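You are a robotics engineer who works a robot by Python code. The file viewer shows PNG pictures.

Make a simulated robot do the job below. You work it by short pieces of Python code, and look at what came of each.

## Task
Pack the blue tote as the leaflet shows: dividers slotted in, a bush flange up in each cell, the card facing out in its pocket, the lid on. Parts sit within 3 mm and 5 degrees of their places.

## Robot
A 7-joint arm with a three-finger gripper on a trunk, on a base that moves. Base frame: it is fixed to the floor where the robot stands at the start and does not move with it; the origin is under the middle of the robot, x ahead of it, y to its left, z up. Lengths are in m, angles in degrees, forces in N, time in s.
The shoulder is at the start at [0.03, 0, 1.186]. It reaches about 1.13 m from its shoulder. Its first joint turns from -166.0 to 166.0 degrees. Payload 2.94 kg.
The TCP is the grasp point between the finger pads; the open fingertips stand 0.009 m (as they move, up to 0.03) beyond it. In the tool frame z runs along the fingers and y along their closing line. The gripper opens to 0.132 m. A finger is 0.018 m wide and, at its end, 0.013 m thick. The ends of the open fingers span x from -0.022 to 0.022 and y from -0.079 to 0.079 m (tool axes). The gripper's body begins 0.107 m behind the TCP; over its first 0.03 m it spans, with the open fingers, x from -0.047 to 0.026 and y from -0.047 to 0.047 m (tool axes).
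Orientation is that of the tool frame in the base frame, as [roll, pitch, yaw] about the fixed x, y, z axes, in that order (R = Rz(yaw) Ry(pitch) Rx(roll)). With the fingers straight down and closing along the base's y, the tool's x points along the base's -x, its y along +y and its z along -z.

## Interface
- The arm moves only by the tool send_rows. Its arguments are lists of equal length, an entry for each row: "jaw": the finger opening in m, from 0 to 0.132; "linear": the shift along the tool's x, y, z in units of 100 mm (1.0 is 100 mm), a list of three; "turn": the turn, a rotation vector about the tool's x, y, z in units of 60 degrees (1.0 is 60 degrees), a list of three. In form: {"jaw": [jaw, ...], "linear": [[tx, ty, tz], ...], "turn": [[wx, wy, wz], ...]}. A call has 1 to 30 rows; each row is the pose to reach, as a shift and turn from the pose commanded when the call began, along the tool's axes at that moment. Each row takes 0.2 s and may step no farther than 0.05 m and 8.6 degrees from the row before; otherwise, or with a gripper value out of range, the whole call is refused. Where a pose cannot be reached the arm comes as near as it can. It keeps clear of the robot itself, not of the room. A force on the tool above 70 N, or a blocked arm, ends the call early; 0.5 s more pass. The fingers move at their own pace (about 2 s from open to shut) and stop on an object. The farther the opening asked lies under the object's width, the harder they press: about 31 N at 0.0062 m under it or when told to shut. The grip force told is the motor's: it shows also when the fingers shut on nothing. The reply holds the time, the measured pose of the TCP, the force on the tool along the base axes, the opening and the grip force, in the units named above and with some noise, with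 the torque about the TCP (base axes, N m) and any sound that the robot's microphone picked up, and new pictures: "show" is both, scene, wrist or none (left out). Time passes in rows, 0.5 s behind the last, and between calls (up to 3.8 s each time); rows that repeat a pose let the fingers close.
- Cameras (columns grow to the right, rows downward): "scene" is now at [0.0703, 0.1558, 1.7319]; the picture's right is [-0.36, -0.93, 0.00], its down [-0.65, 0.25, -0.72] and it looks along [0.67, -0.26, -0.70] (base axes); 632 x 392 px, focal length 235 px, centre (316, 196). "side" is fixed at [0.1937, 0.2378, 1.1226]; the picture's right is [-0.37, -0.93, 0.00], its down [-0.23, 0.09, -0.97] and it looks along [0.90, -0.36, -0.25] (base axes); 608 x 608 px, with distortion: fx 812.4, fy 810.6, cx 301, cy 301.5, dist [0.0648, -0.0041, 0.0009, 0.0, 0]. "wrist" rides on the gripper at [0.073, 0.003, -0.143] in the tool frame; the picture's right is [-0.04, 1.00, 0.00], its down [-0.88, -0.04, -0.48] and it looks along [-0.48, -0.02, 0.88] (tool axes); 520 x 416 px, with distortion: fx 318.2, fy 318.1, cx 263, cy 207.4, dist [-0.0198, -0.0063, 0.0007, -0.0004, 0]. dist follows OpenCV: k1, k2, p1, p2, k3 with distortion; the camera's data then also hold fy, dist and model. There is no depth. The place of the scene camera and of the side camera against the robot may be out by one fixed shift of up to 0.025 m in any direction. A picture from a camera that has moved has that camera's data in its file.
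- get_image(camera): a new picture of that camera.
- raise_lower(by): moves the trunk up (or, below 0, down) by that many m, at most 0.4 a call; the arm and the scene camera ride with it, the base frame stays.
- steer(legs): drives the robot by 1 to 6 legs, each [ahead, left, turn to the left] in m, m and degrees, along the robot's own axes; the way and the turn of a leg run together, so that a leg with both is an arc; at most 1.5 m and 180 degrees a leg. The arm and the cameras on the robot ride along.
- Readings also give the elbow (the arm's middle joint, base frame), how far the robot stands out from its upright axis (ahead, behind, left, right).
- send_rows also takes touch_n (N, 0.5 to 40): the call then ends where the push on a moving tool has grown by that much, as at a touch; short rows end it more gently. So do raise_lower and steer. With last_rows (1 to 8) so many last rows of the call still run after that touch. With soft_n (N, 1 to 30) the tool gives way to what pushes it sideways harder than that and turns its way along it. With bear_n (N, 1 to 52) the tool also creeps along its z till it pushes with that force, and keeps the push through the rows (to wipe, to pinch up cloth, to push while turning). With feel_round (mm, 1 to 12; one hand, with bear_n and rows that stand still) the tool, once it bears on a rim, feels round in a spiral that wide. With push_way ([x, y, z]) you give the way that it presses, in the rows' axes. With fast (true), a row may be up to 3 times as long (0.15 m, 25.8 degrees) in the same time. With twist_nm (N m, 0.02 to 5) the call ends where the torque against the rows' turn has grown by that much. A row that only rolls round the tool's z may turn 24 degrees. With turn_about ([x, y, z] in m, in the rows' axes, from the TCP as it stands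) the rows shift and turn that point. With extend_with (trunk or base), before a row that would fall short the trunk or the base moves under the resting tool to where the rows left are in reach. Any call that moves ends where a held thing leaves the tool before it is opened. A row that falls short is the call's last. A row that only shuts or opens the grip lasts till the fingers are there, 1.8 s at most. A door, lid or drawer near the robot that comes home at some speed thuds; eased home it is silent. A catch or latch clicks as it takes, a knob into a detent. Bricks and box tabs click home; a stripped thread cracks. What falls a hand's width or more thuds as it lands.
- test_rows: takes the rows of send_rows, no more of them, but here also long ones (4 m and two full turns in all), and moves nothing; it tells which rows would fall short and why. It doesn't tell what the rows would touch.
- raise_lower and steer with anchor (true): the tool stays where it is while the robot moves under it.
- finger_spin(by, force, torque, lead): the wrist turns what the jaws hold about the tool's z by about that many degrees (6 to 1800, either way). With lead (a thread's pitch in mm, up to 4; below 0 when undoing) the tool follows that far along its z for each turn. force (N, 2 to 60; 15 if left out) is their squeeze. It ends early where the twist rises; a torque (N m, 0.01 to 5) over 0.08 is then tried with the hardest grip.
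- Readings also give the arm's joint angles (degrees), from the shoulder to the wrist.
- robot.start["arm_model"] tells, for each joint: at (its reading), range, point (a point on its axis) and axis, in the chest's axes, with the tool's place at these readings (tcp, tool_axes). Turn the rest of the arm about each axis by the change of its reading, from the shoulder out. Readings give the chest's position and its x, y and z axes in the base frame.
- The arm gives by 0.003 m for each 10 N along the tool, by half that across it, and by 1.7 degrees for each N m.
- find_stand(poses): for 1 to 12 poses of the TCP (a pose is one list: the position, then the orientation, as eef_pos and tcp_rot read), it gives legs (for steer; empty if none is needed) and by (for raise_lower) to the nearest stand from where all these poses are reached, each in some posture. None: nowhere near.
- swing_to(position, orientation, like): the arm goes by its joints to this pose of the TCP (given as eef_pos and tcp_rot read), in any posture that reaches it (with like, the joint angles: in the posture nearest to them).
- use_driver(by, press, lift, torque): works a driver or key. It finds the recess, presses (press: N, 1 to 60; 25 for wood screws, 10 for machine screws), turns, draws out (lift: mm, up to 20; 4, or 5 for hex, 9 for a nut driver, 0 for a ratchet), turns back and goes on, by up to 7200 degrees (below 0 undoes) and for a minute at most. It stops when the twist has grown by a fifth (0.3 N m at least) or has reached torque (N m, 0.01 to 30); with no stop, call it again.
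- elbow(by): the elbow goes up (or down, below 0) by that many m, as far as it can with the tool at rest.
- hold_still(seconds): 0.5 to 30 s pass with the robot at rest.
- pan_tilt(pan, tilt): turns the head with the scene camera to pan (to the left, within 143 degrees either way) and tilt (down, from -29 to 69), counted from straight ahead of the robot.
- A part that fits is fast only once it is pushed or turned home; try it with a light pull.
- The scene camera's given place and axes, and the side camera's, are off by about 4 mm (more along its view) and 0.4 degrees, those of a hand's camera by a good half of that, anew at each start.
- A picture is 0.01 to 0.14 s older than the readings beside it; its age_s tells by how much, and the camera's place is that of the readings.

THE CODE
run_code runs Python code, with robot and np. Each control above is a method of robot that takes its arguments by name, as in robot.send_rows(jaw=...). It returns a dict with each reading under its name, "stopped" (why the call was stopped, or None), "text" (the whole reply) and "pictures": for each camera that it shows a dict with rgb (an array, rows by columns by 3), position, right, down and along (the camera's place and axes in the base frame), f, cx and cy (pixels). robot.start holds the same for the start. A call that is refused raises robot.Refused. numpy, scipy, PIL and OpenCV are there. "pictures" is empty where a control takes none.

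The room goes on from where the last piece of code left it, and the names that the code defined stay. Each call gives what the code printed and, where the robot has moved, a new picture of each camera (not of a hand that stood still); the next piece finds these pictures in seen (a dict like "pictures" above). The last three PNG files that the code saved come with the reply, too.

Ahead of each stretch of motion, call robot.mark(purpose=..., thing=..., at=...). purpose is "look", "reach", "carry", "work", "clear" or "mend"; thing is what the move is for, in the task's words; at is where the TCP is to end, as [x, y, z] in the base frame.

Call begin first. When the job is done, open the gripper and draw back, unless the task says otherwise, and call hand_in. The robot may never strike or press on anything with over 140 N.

Request:
begin()

```text
The code runs in /workdir/runs/start0.
time: 0.0
eef_pos: [0.4896, 0.0095, 1.0733]
tcp_rot: [179.9, -0.1, -179.9]
force: [-0.1, 0.0, 0.3]
wrist_torque: [-0.02, -0.02, -0.01]
grip_width: 0.1318
grip_force: 0.1
joint angles: [-1.0, -3.8, 30.3, 105.8, 0.0, 47.6, 1.0]
elbow: [0.1525, 0.0046, 1.59]
trunk travel left (down, up): [-0.25, 0.29]
robot x, y, heading: [0.0027, 0.0001, 0.1]
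stands out: [0.542, 0.27, 0.276, 0.27]
chest position: [0.0037, 0.0007, 1.1852]
chest axes: [[1.0, 0.0, -0.0034], [0.0, 1.0, -0.001], [0.0034, 0.001, 1.0]]
head pan, tilt: [-20.8, 44.1]
at 0 s; pictures: scene, wrist, side
```

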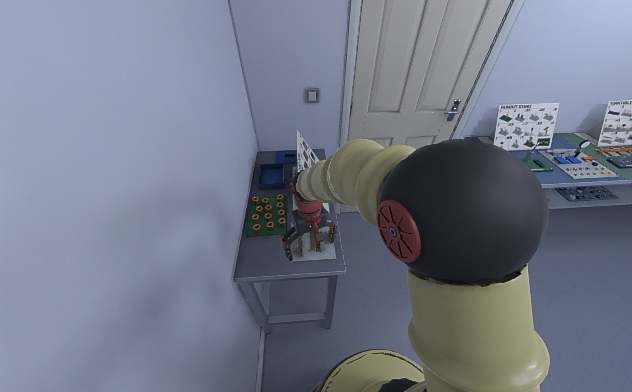

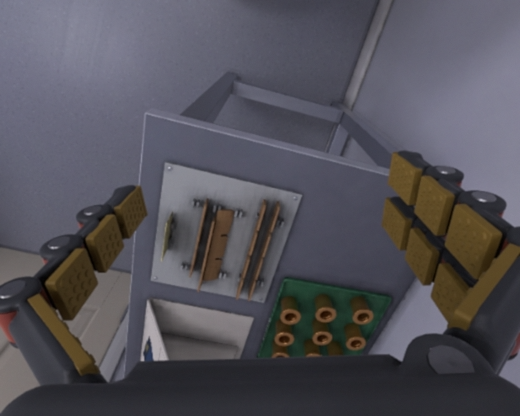

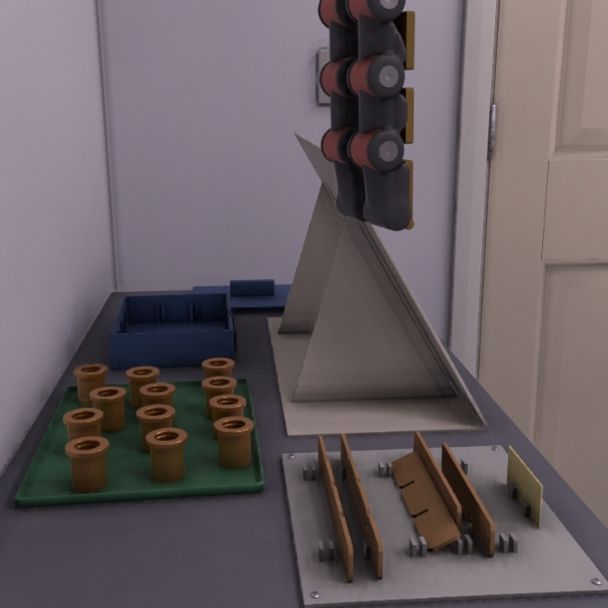

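```python
import numpy as np, cv2, os
from PIL import Image
s=robot.start
for k,v in s.items():
    if k not in('pictures',): print(k, v)
for k,p in s['pictures'].items():
    print(k,{a:b for a,b in p.items() if a!='rgb'})
print(os.getcwd(), os.listdir('.'))
def save(rgb,name,box=None,z=2):
    im=Image.fromarray(rgb)
    if box: im=im.crop(box)
    im=im.resize((int(im.width*z),int(im.height*z)),Image.BICUBIC)
    im.save(name)
save(s['pictures']['scene']['rgb'],'a.png',(200,110,380,300),5)
save(s['pictures']['side']['rgb'],'b.png',None,2)
save(s['pictures']['wrist']['rgb'],'c.png',None,2.5)
```

```text
stopped None
text time: 0.0
eef_pos: [0.4896, 0.0095, 1.0733]
tcp_rot: [179.9, -0.1, -179.9]
force: [-0.1, 0.0, 0.3]
wrist_torque: [-0.02, -0.02, -0.01]
grip_width: 0.1318
grip_force: 0.1
joint angles: [-1.0, -3.8, 30.3, 105.8, 0.0, 47.6, 1.0]
elbow: [0.1525, 0.0046, 1.59]
trunk travel left (down, up): [-0.25, 0.29]
robot x, y, heading: [0.0027, 0.0001, 0.1]
stands out: [0.542, 0.27, 0.276, 0.27]
chest position: [0.0037, 0.0007, 1.1852]
chest axes: [[1.0, 0.0, -0.0034], [0.0, 1.0, -0.001], [0.0034, 0.001, 1.0]]
head pan, tilt: [-20.8, 44.1]
time 0.0
eef_pos [0.4896, 0.0095, 1.0733]
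tcp_rot [179.9, -0.1, -179.9]
force [-0.1, 0.0, 0.3]
wrist_torque [-0.02, -0.02, -0.01]
grip_width 0.1318
grip_force 0.1
joint angles [-1.0, -3.8, 30.3, 105.8, 0.0, 47.6, 1.0]
elbow [0.1525, 0.0046, 1.59]
trunk travel left (down, up) [-0.25, 0.29]
robot x, y, heading [0.0027, 0.0001, 0.1]
stands out [0.542, 0.27, 0.276, 0.27]
chest position [0.0037, 0.0007, 1.1852]
chest axes [[1.0, 0.0, -0.0034], [0.0, 1.0, -0.001], [0.0034, 0.001, 1.0]]
head pan, tilt [-20.8, 44.1]
arm_model {'at': [-0.97, -3.79, 30.33, 105.77, 0.01, 47.56, 0.95], 'range': [[-164.0, 164.0], [-84.0, 118.0], [-26.0, 95.0], [2.0, 147.0], [-164.0, 164.0], [-115.0, 115.0], [-172.0, 172.0]], 'point': [[0.0265, -0.001, -0.1768], [0.0259, -0.0012, 0.0012], [0.0104, -0.0016, 0.2242], [0.1468, 0.0005, 0.4062], [0.2727, 0.0027, 0.3484], [0.4809, 0.0064, 0.1602], [0.4813, 0.0064, 0.0902]], 'axis': [[0.0034, 0.001, -1.0], [-0.0169, 0.9999, 0.0009], [-0.0169, 0.9999, 0.0009], [-0.0169, 0.9999, 0.0009], [0.7417, 0.0131, -0.6706], [-0.0168, 0.9999, 0.001], [0.0057, 0.0011, -1.0]], 'slides': [False, False, False, False, False, False, False], 'tcp': [0.4824, 0.0067, -0.1078], 'tool_axes': [[-1.0, -0.0002, -0.0057], [-0.0002, 1.0, 0.0011], [0.0057, 0.0011, -1.0]]}
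scene {'position': array([0.0703, 0.1558, 1.7319]), 'right': array([-0.3556, -0.9346,  0.0021]), 'down': array([-0.6528,  0.2467, -0.7163]), 'along': array([ 0.6689, -0.2561, -0.6978]), 'f': 235.0, 'cx': 316.0, 'cy': 196.0, 'age_s': 0.022}
wrist {'position': array([0.4174, 0.0135, 1.2175]), 'right': array([ 4.310e-02,  9.991e-01, -5.000e-04]), 'down': array([ 0.8796, -0.0377,  0.4742]), 'along': array([ 0.4737, -0.0209, -0.8804]), 'f': 318.2, 'cx': 263.0, 'cy': 207.4, 'fy': 318.1, 'dist': array([-0.0198, -0.0063,  0.0007, -0.0004,  0.    ]), 'model': 'radial', 'age_s': 0.024}
side {'position': array([0.1937, 0.2378, 1.1226]), 'right': array([-0.3749, -0.9271,  0.    ]), 'down': array([-0.2314,  0.0936, -0.9684]), 'along': array([ 0.8977, -0.363 , -0.2496]), 'f': 812.4, 'cx': 301.0, 'cy': 301.5, 'fy': 810.6, 'dist': array([ 0.0648, -0.0041,  0.0009,  0.    ,  0.    ]), 'model': 'radial', 'age_s': 0.07}
/workdir/runs/start0 ['now.json', '.link', '.new', '.mark', '.shown', 'printed.txt', 'pics']
at 0 s; pictures: a.png, b.png, c.png
```

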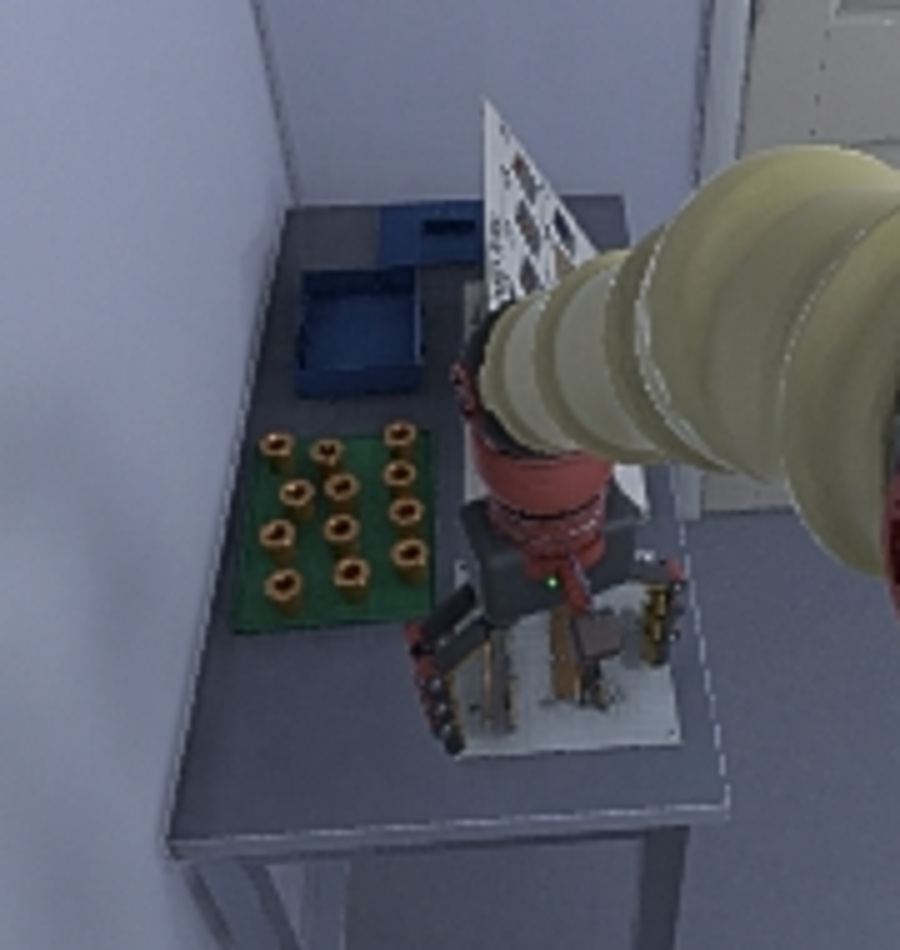

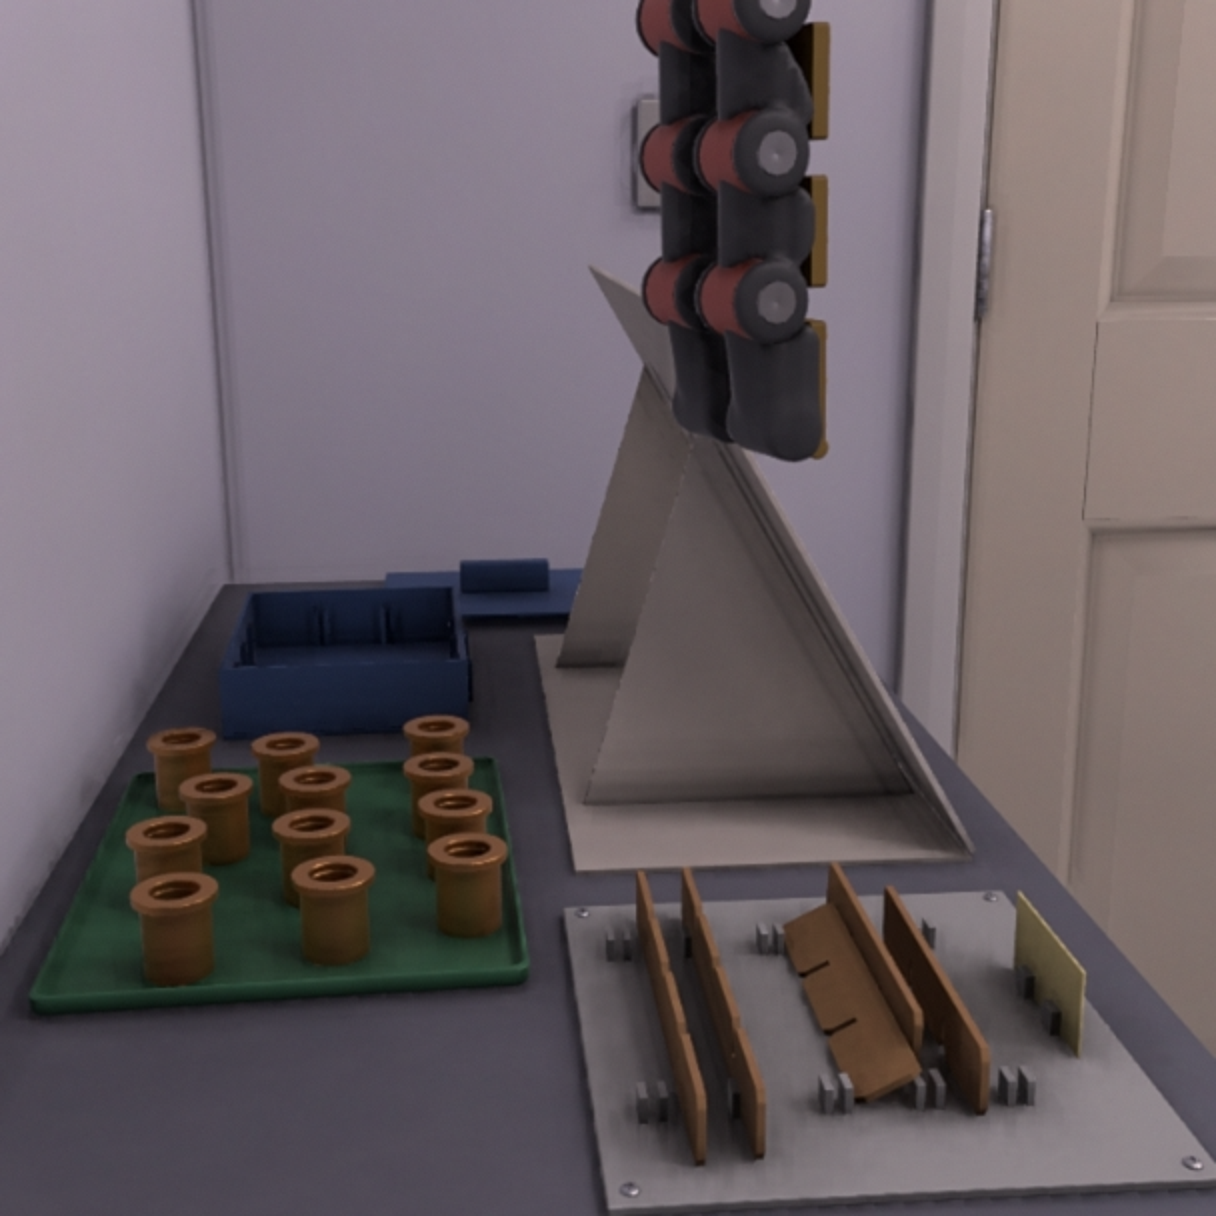

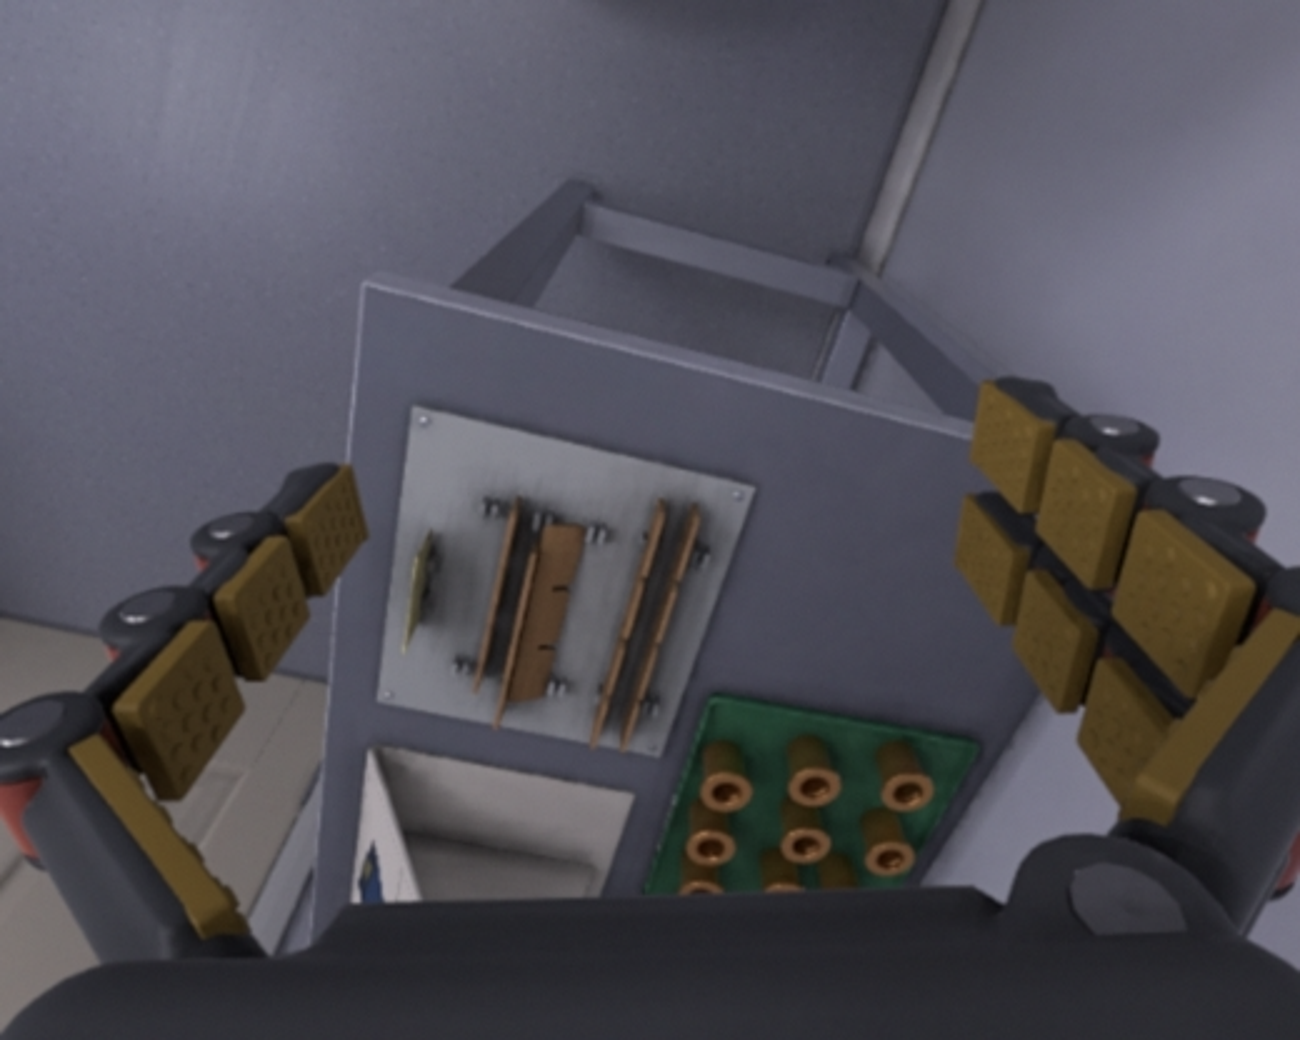

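```python
def stack(cam,n=8):
    a=[]
    for i in range(n):
        r=robot.get_image(camera=cam)
        p=r['pictures'][cam]; a.append(p['rgb'].astype(np.float32))
    q=dict(p); q['rgb']=np.clip(np.mean(a,0)+.5,0,255).astype(np.uint8)
    return q,r
sd0,r=stack('side',4); print(r['text'])
wr0,r=stack('wrist',4); print(r['time'])
save(sd0['rgb'],'a.png',(280,410,608,608),4.5)
save(wr0['rgb'],'b.png',(140,150,320,320),7)
save(sd0['rgb'],'c.png',(90,260,310,390),6)
```

```text
taken
Traceback (most recent call last):
  File "code2", line 10, in <module>
    wr0,r=stack('wrist',4); print(r['time'])
                                  ~^^^^^^^^
KeyError: 'time'
at 0 s; pictures: none, as the robot has not moved
```

```python
print(r.keys())
save(sd0['rgb'],'a.png',(280,410,608,608),4.5)
save(wr0['rgb'],'b.png',(140,150,320,320),7)
save(sd0['rgb'],'c.png',(90,260,310,390),6)
```

```text
dict_keys(['stopped', 'text', 'taken', 'pictures'])
at 0 s; pictures: a.png, b.png, c.png
```

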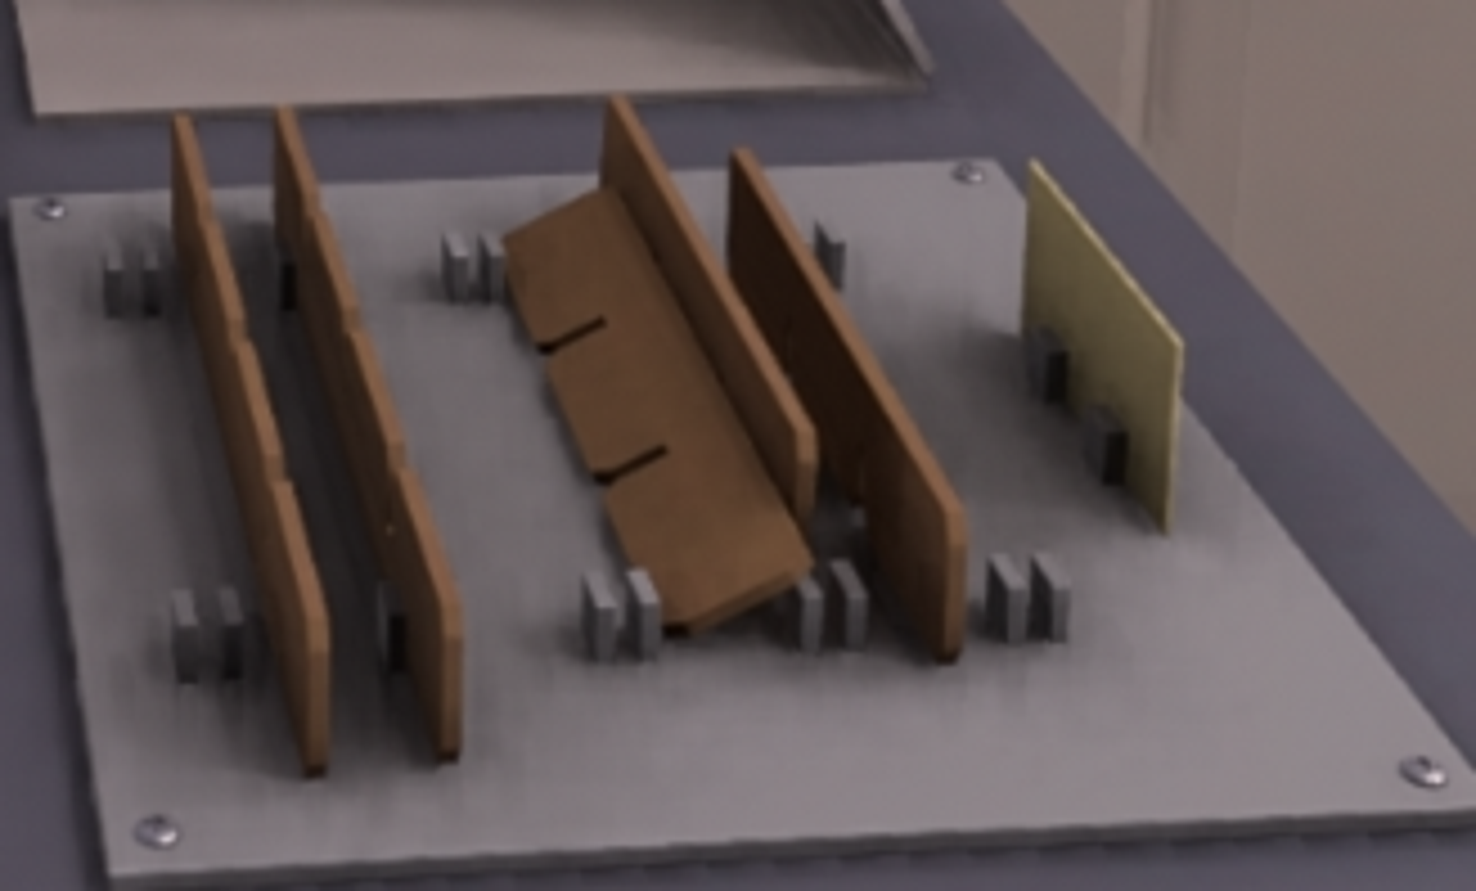

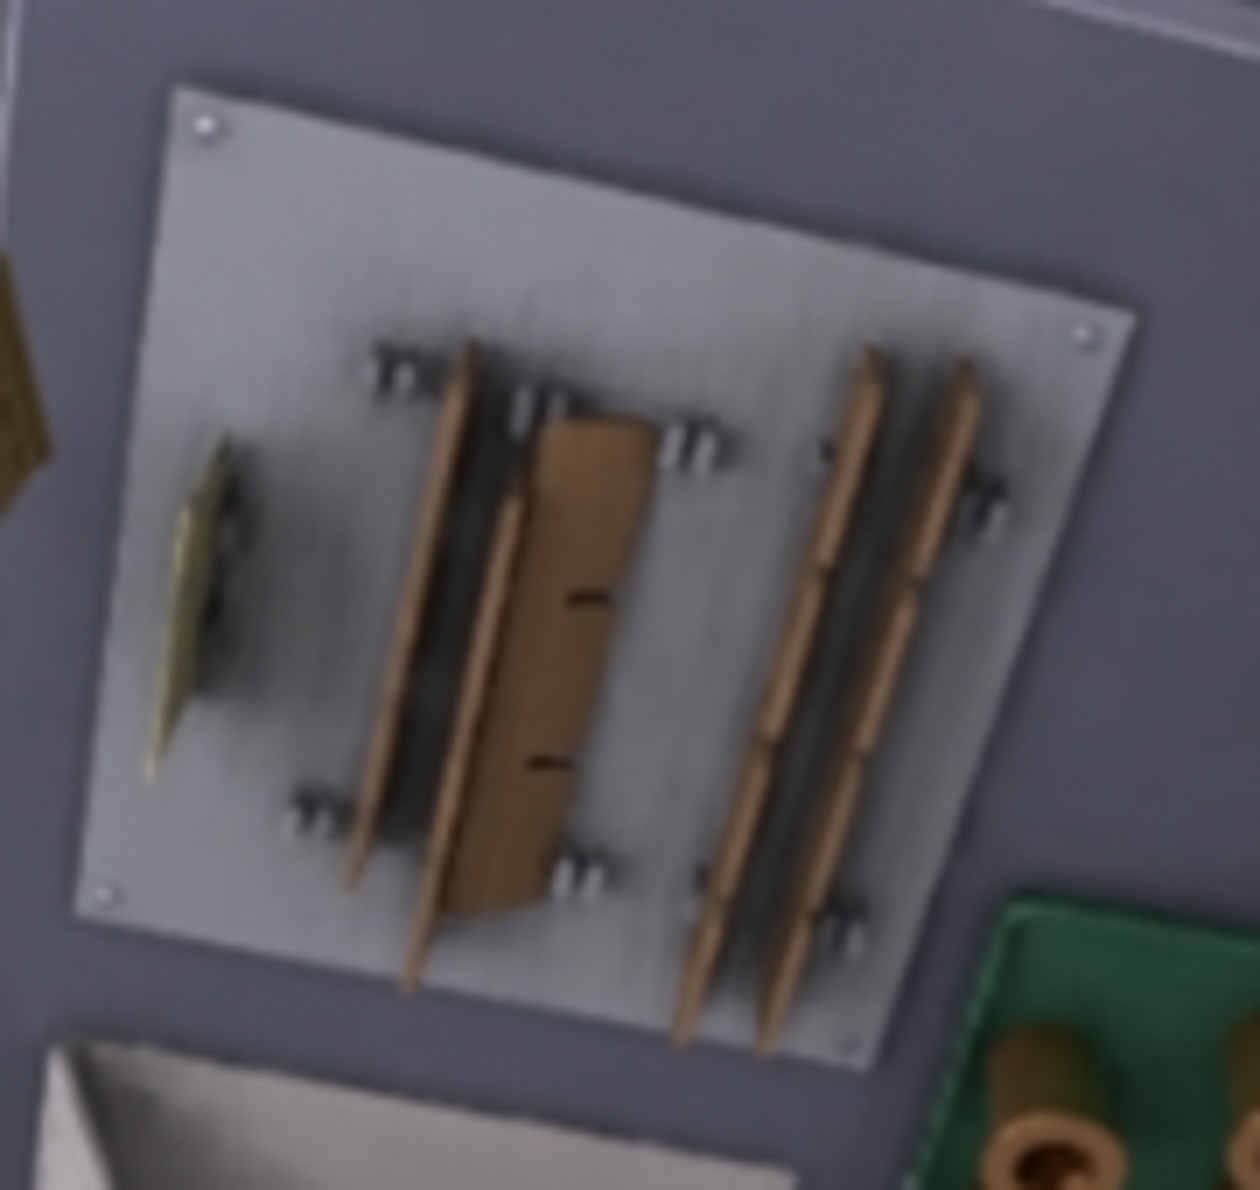

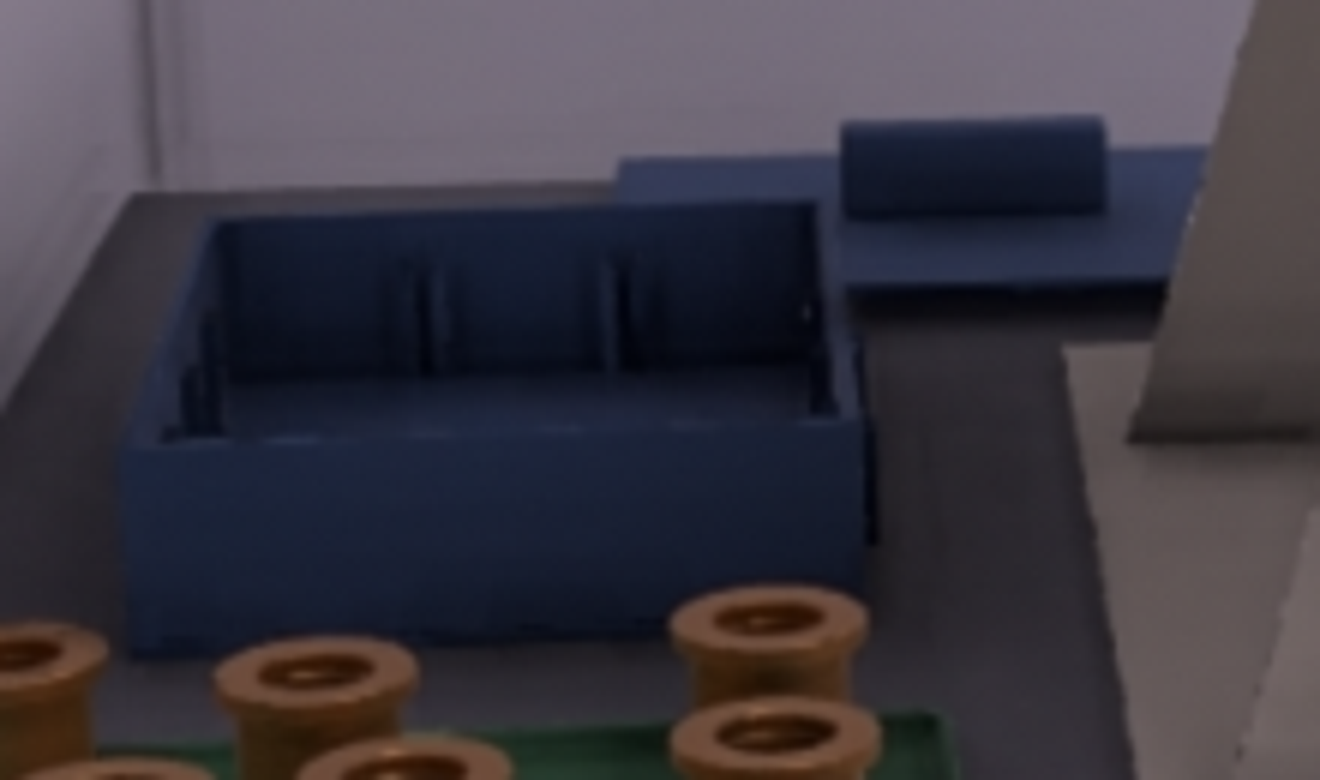

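```python
from scipy.spatial.transform import Rotation as Rot
from scipy.optimize import least_squares
np.set_printoptions(precision=4,suppress=True,linewidth=160)
def K(p): return np.array([[p['f'],0,p['cx']],[0,p.get('fy',p['f']),p['cy']],[0,0,1.]])
def D(p): return np.array(p.get('dist',np.zeros(5)),float)
def Rc(p):
    M=np.array([p['right'],p['down'],p['along']],float).T
    u,_,vt=np.linalg.svd(M); return u@vt
def ray(p,uv):
    n=cv2.undistortPoints(np.array([[uv]],float),K(p),D(p))[0,0]
    d=Rc(p)@np.array([n[0],n[1],1.]); return np.array(p['position'],float),d/np.linalg.norm(d)
def onz(p,uv,z):
    o,d=ray(p,uv); return o+d*(z-o[2])/d[2]
def proj(p,X):
    X=np.atleast_2d(np.array(X,float)); Y=(X-np.array(p['position']))@Rc(p)
    return cv2.projectPoints(Y,np.zeros(3),np.zeros(3),K(p),D(p))[0][:,0]
def tri(obs):
    A=np.zeros((3,3));b=np.zeros(3)
    for p,uv in obs:
        o,d=ray(p,uv);M=np.eye(3)-np.outer(d,d);A+=M;b+=M@o
    X=np.linalg.solve(A,b)
    return X,[np.round(proj(p,X)[0]-uv,1) for p,uv in obs]
def un(box,z,uv): return ((uv[0]+.5)/z-.5+box[0],(uv[1]+.5)/z-.5+box[1])
sc0=s['pictures']['scene']
S=lambda u,v:un((280,410),4.5,(u,v)); W=lambda u,v:un((140,150),7,(u,v)); C=lambda u,v:un((200,110),5,(u,v))
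for a,b in [((157,830),(1085,335)),((1423,772),(207,125)),((968,173),(105,895)),((50,208),(848,1042))]:
    print(tri([(sd0,S(*a)),(wr0,W(*b))]))
print('table corner',tri([(sc0,C(727,803)),(wr0,un((0,0),2.5,(366,286)))]))
print('far corner',tri([(sc0,C(288,210)),(sd0,un((0,0),2,(224,584)))]))
print('leaflet top',tri([(sc0,C(486,98)),(sd0,un((0,0),2,(590,265)))]))
print('tote',tri([(sc0,C(302,272)),(sd0,un((90,260),6,(213,220)))]))
```

```text
(array([0.6276, 0.0515, 0.8019]), [array([1.9, 1. ]), array([0.7, 0.6])])
(array([ 0.5696, -0.1237,  0.8063]), [array([-2.2, -0.6]), array([-0.8, -0.6])])
(array([ 0.7617, -0.1815,  0.8089]), [array([0.3, 0.1]), array([0.1, 0.1])])
(array([ 0.8205, -0.007 ,  0.8051]), [array([1.4, 0.8]), array([0.6, 0.6])])
table corner (array([ 0.5021, -0.1476,  0.7805]), [array([ 0.2, -0.2]), array([ 0.7, -0.2])])
far corner (array([1.5233, 0.0398, 0.8028]), [array([0.4, 0. ]), array([-1.6, -0.2])])
leaflet top (array([ 1.2533, -0.1801,  1.0694]), [array([0.2, 0. ]), array([-0.9, -0.2])])
tote (array([1.3117, 0.0543, 0.8458]), [array([0.5, 0. ]), array([-2.1, -0.3])])
at 0 s; pictures: none, as the robot has not moved
```

```python
th=np.radians(-17.0); U=np.array([np.cos(th),np.sin(th),0]);V=np.array([-np.sin(th),np.cos(th),0]);Z=np.array([0,0,1.])
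TB=np.array([U,V,Z])
def T(X): return TB@np.array(X)
B=lambda u,v:un((0,0),2,(u,v))
for n,uv in dict(nl=(168,850),nr=(727,803),fl=(288,210),fr=(625,196)).items(): print('table',n,T(onz(sc0,C(*uv),0.80)))
for n,uv in dict(tray_nl=(35,1000),tray_nr=(527,972),tray_fr=(495,760),tray_fl=(135,772),st_nl=(577,868),st_nr=(972,853),st_fl=(535,636),tote_nl=(224,738),pl_nl=(610,1210),pl_fl=(565,908),pl_fr=(1003,891)).items(): print(n,T(onz(sd0,B(*uv),0.803)))
for n,uv in dict(nl=(122,455),nr=(862,420),fl=(212,218),fr=(826,200)).items(): print('tote',n,T(onz(sd0,un((90,260),6,uv),0.85)))
for n,uv in dict(nl=(378,268),fl=(381,205),h1=(422,222),h2=(472,220)).items(): print('lid',n,T(onz(sc0,C(*uv),0.81)))
print('leaflet top',T([1.2533,-0.1801,1.0694]))
for n,uv in dict(wall_door_l=(341,212),wall_l=(265,335),tbl2=(548,208),tbl2b=(540,190)).items(): print(n,T(onz(sc0,uv,0.0)))
for n,uv in dict(t2a=(467,137),t2b=(545,187),t2c=(630,180)).items(): print(n,T(onz(sc0,uv,0.8)))
sc1,r=stack('scene',3)
save(sc1['rgb'],'a.png',None,2.5)
```

```text
table nl [0.501  0.4806 0.8   ]
table nr [0.5124 0.0099 0.8   ]
table fl [1.4498 0.487  0.8   ]
table fr [1.4551 0.0099 0.8   ]
tray_nl [0.7336 0.4589 0.803 ]
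tray_nr [0.7377 0.2611 0.803 ]
tray_fr [0.9977 0.2684 0.803 ]
tray_fl [0.9971 0.4691 0.803 ]
st_nl [0.842  0.2326 0.803 ]
st_nr [0.8442 0.0376 0.803 ]
st_fl [1.2601 0.2331 0.803 ]
tote_nl [1.051  0.4278 0.803 ]
pl_nl [0.5739 0.2414 0.803 ]
pl_fl [0.798  0.2413 0.803 ]
pl_fr [0.7998 0.0369 0.803 ]
tote nl [1.0323 0.4248 0.85  ]
tote nr [1.0432 0.2832 0.85  ]
tote fl [1.2214 0.4304 0.85  ]
tote fr [1.2264 0.2903 0.85  ]
lid nl [1.2905 0.3508 0.81  ]
lid fl [1.4388 0.355  0.81  ]
lid h1 [1.3932 0.2964 0.81  ]
lid h2 [1.3936 0.2278 0.81  ]
leaflet top [1.2512 0.1942 1.0694]
wall_door_l [ 1.5533 -0.1841  0.    ]
wall_l [0.5113 0.4688 0.    ]
tbl2 [ 1.4716 -2.2713  0.    ]
tbl2b [ 1.731  -2.3907  0.    ]
t2a [ 1.5486 -1.0963  0.8   ]
t2b [ 0.9645 -1.2574  0.8   ]
t2c [ 0.9918 -1.8286  0.8   ]
at 0 s; pictures: a.png
```

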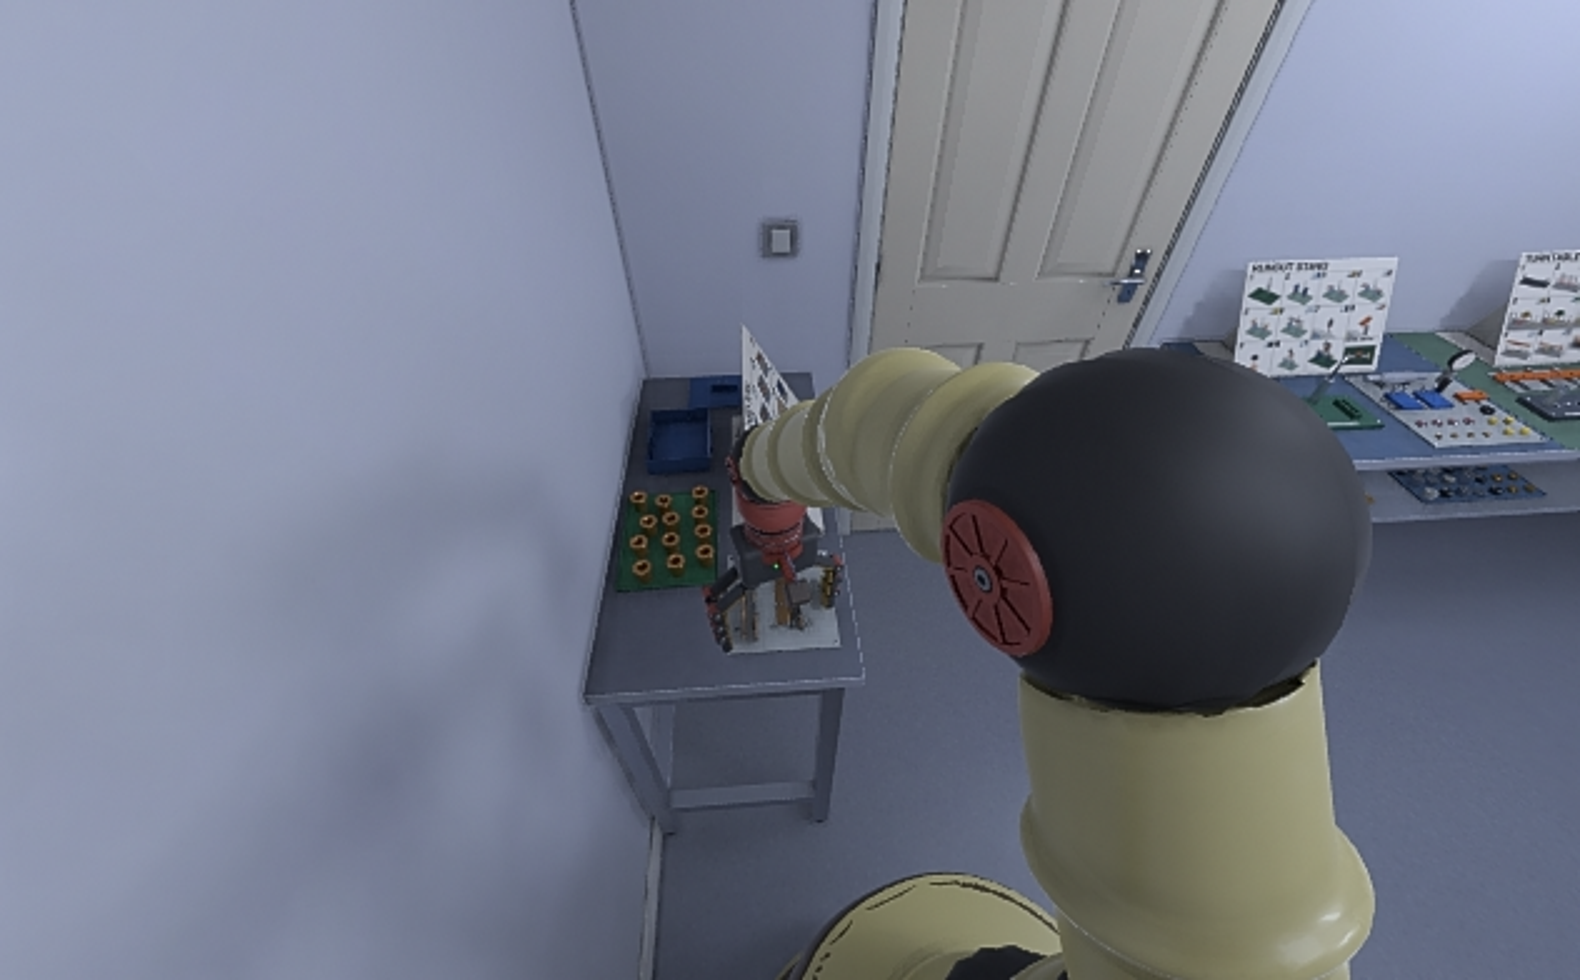

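```python
def brief(r):
    print('t',r.get('time'),'stop',r['stopped'],'pos',r['eef_pos'],'T',T(r['eef_pos']),'rot',r['tcp_rot'],'F',r['force'],'M',r['wrist_torque'],'w',r['grip_width'],'gf',r['grip_force'])
robot.mark(purpose='look',thing='the way round the table to the leaflet',at=[0.49,0.01,1.193])
r=robot.raise_lower(by=0.12); brief(r)
r=robot.pan_tilt(pan=-75,tilt=55); print(r['text'])
save(r['pictures']['scene']['rgb'],'a.png',None,2)
```

```text
t 2.0 stop None pos [0.4904, 0.0086, 1.1928] T [0.4665 0.1516 1.1928] rot [180.0, -0.2, -179.9] F [-0.3, -0.6, 0.2] M [0.02, 0.04, 0.0] w 0.1318 gf 0.0
time: 3.7
eef_pos: [0.4894, 0.0094, 1.1928]
tcp_rot: [180.0, -0.1, -179.9]
force: [0.0, 0.2, 0.3]
wrist_torque: [-0.03, 0.02, 0.03]
grip_width: 0.1318
grip_force: 0.1
joint angles: [-1.0, -3.6, 29.9, 106.0, -0.1, 47.6, 1.0]
elbow: [0.1486, -0.0008, 1.7098]
trunk travel left (down, up): [-0.37, 0.17]
robot x, y, heading: [0.0027, 0.0001, 0.1]
stands out: [0.542, 0.27, 0.27, 0.27]
chest position: [0.0043, 0.0009, 1.3043]
chest axes: [[1.0, 0.0, -0.0035], [0.0, 1.0, -0.001], [0.0035, 0.001, 1.0]]
head pan, tilt: [-75.1, 55.0]
at 4 s; pictures: scene, wrist, side, a.png
```

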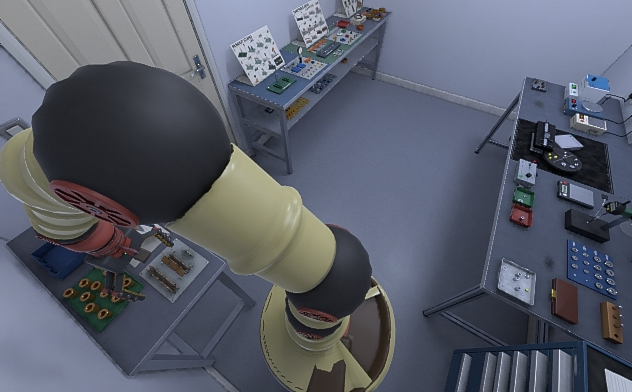

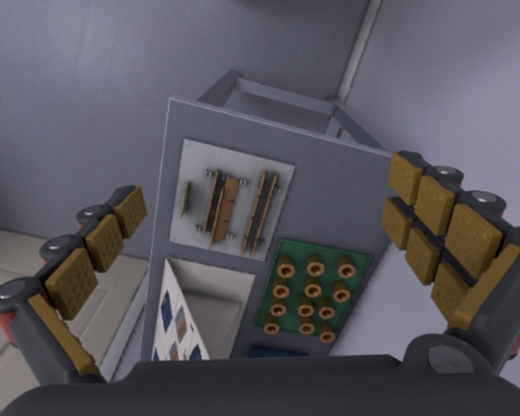

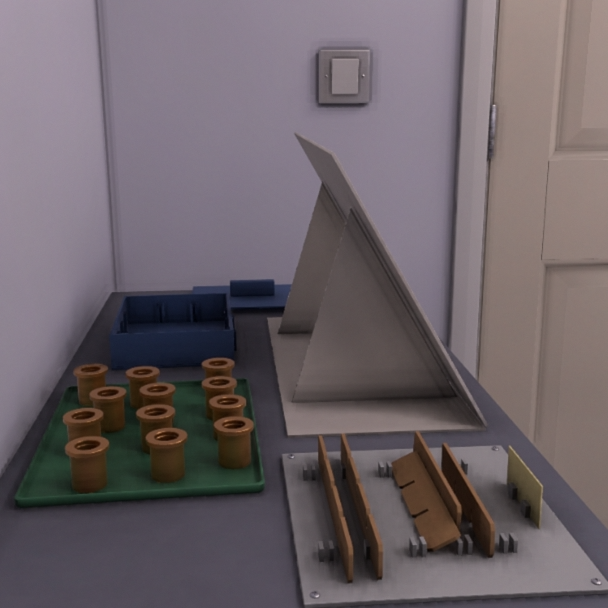

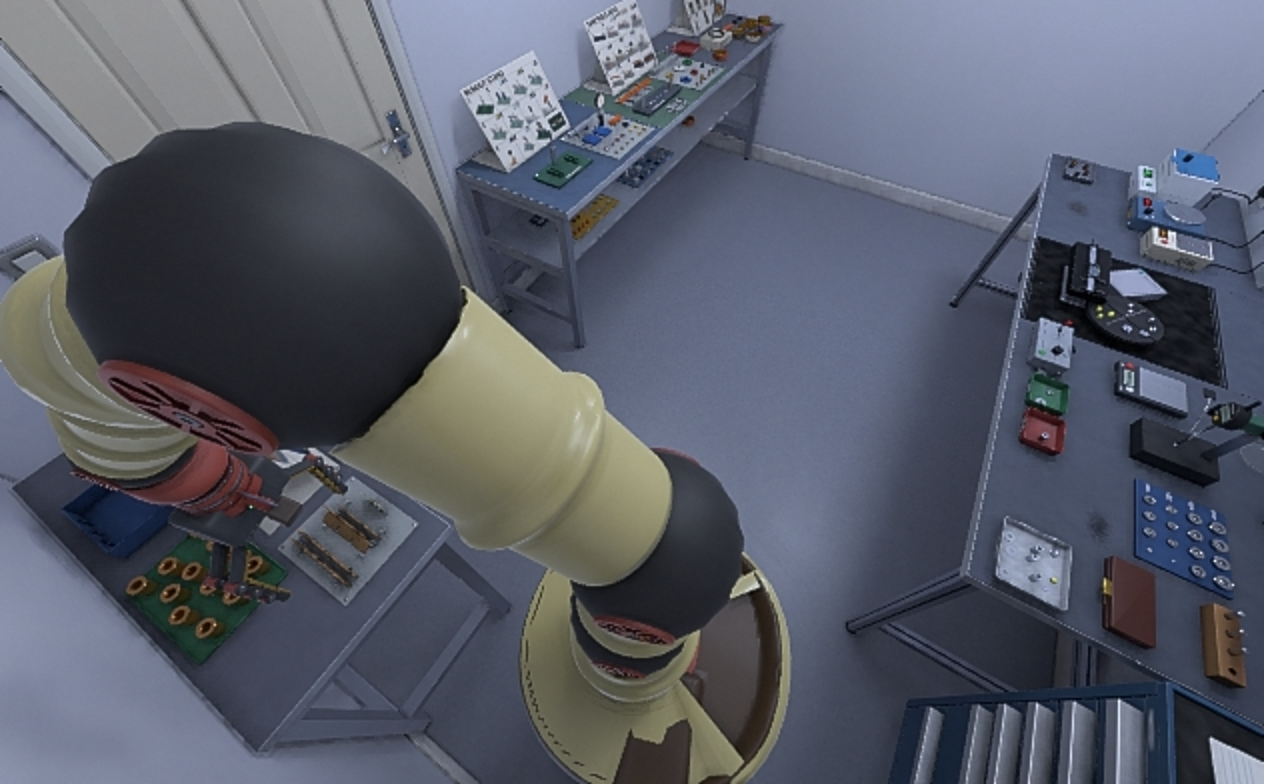

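```python
PICS={}
PICS['w0']=wr0; PICS['s0']=sd0; PICS['c0']=sc1
PICS['w1'],_=stack('wrist',4); PICS['s1'],_=stack('side',6); PICS['c1'],_=stack('scene',2)
def R2(a): return np.array([[np.cos(a),-np.sin(a)],[np.sin(a),np.cos(a)]])
def leg_to(cur,uv,head_t):
    tgt=(U*uv[0]+V*uv[1])[:2]; h0=np.radians(cur[2]); dth=th+np.radians(head_t)-h0
    ch=R2(-h0)@(tgt-np.array(cur[:2]))
    k=np.sinc(dth/2/np.pi); d=R2(-dth/2)@ch/k
    return [float(d[0]),float(d[1]),float(np.degrees(dth))]
lg=leg_to(r['robot x, y, heading'],(1.04,-0.53),90); print(lg)
robot.mark(purpose='look',thing='leaflet',at=list(U*1.04+V*(-0.04)+Z*1.193))
r=robot.steer(legs=[lg]); print(r['text'])
print(T(list(r['robot x, y, heading'][:2])+[0]))
r=robot.pan_tilt(pan=-5,tilt=58); brief(r)
```

```text
[0.2027394768136494, -1.2312968270428724, 72.9]
time: 10.1
eef_pos: [0.965, -0.3361, 1.1934]
tcp_rot: [-179.8, -0.1, -107.2]
force: [-0.7, 0.3, -0.8]
wrist_torque: [-0.01, -0.03, 0.02]
grip_width: 0.1318
grip_force: 0.0
joint angles: [-1.0, -3.7, 29.9, 106.1, -0.1, 47.6, 1.1]
elbow: [0.8735, -0.6626, 1.7094]
trunk travel left (down, up): [-0.369, 0.171]
robot x, y, heading: [0.8285, -0.8095, 72.6]
stands out: [0.542, 0.273, 0.27, 0.27]
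chest position: [0.8281, -0.8012, 1.3045]
chest axes: [[0.2965, 0.955, -0.0033], [-0.955, 0.2965, -0.0016], [-0.0005, 0.0036, 1.0]]
head pan, tilt: [-75.1, 55.0]
cut short: leg 1
[ 1.029  -0.5319  0.    ]
t 11.9 stop None pos [0.9659, -0.3371, 1.1942] T [ 1.0223 -0.04    1.1942] rot [-179.8, -0.1, -107.2] F [-0.5, -0.2, 0.1] M [0.0, 0.0, 0.01] w 0.1318 gf 0.1
at 12 s; pictures: scene, wrist, side
```

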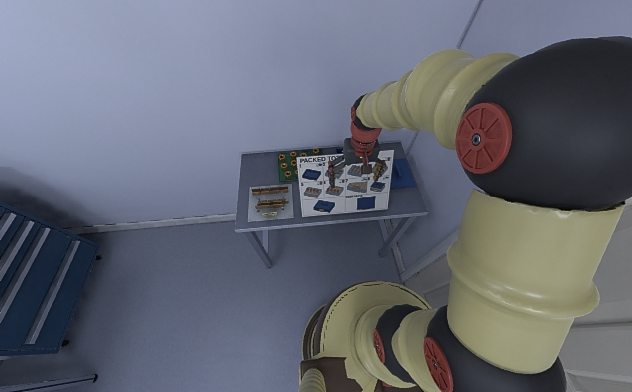

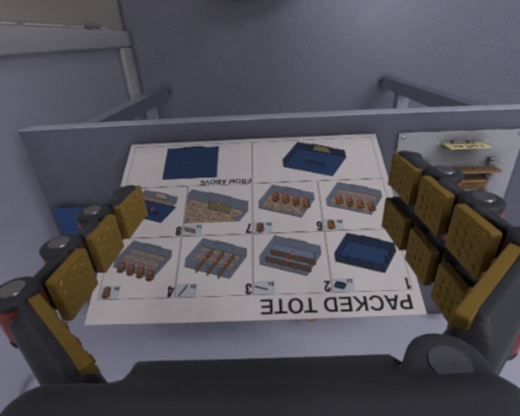

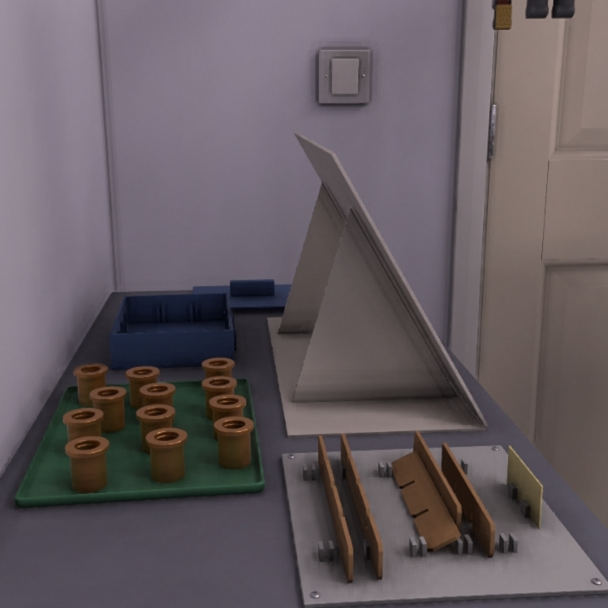

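```python
PICS['w2'],_=stack('wrist',10); PICS['c2'],_=stack('scene',4)
p=PICS['w2']
src=np.float32([[426,314],[86,324],[131,144],[374,134]])
Wd,Hd=1640,1200
dst=np.float32([[0,0],[Wd,0],[Wd,Hd],[0,Hd]])
Hm=cv2.getPerspectiveTransform(src,dst)
im=cv2.warpPerspective(p['rgb'],Hm,(Wd,Hd),flags=cv2.INTER_LANCZOS4)
im=np.clip(im.astype(float)*1.45,0,255).astype(np.uint8)
Image.fromarray(im).save('a.png')
save(PICS['c2']['rgb'],'b.png',(230,135,440,240),7)
```

```text
at 12 s; pictures: a.png, b.png
```

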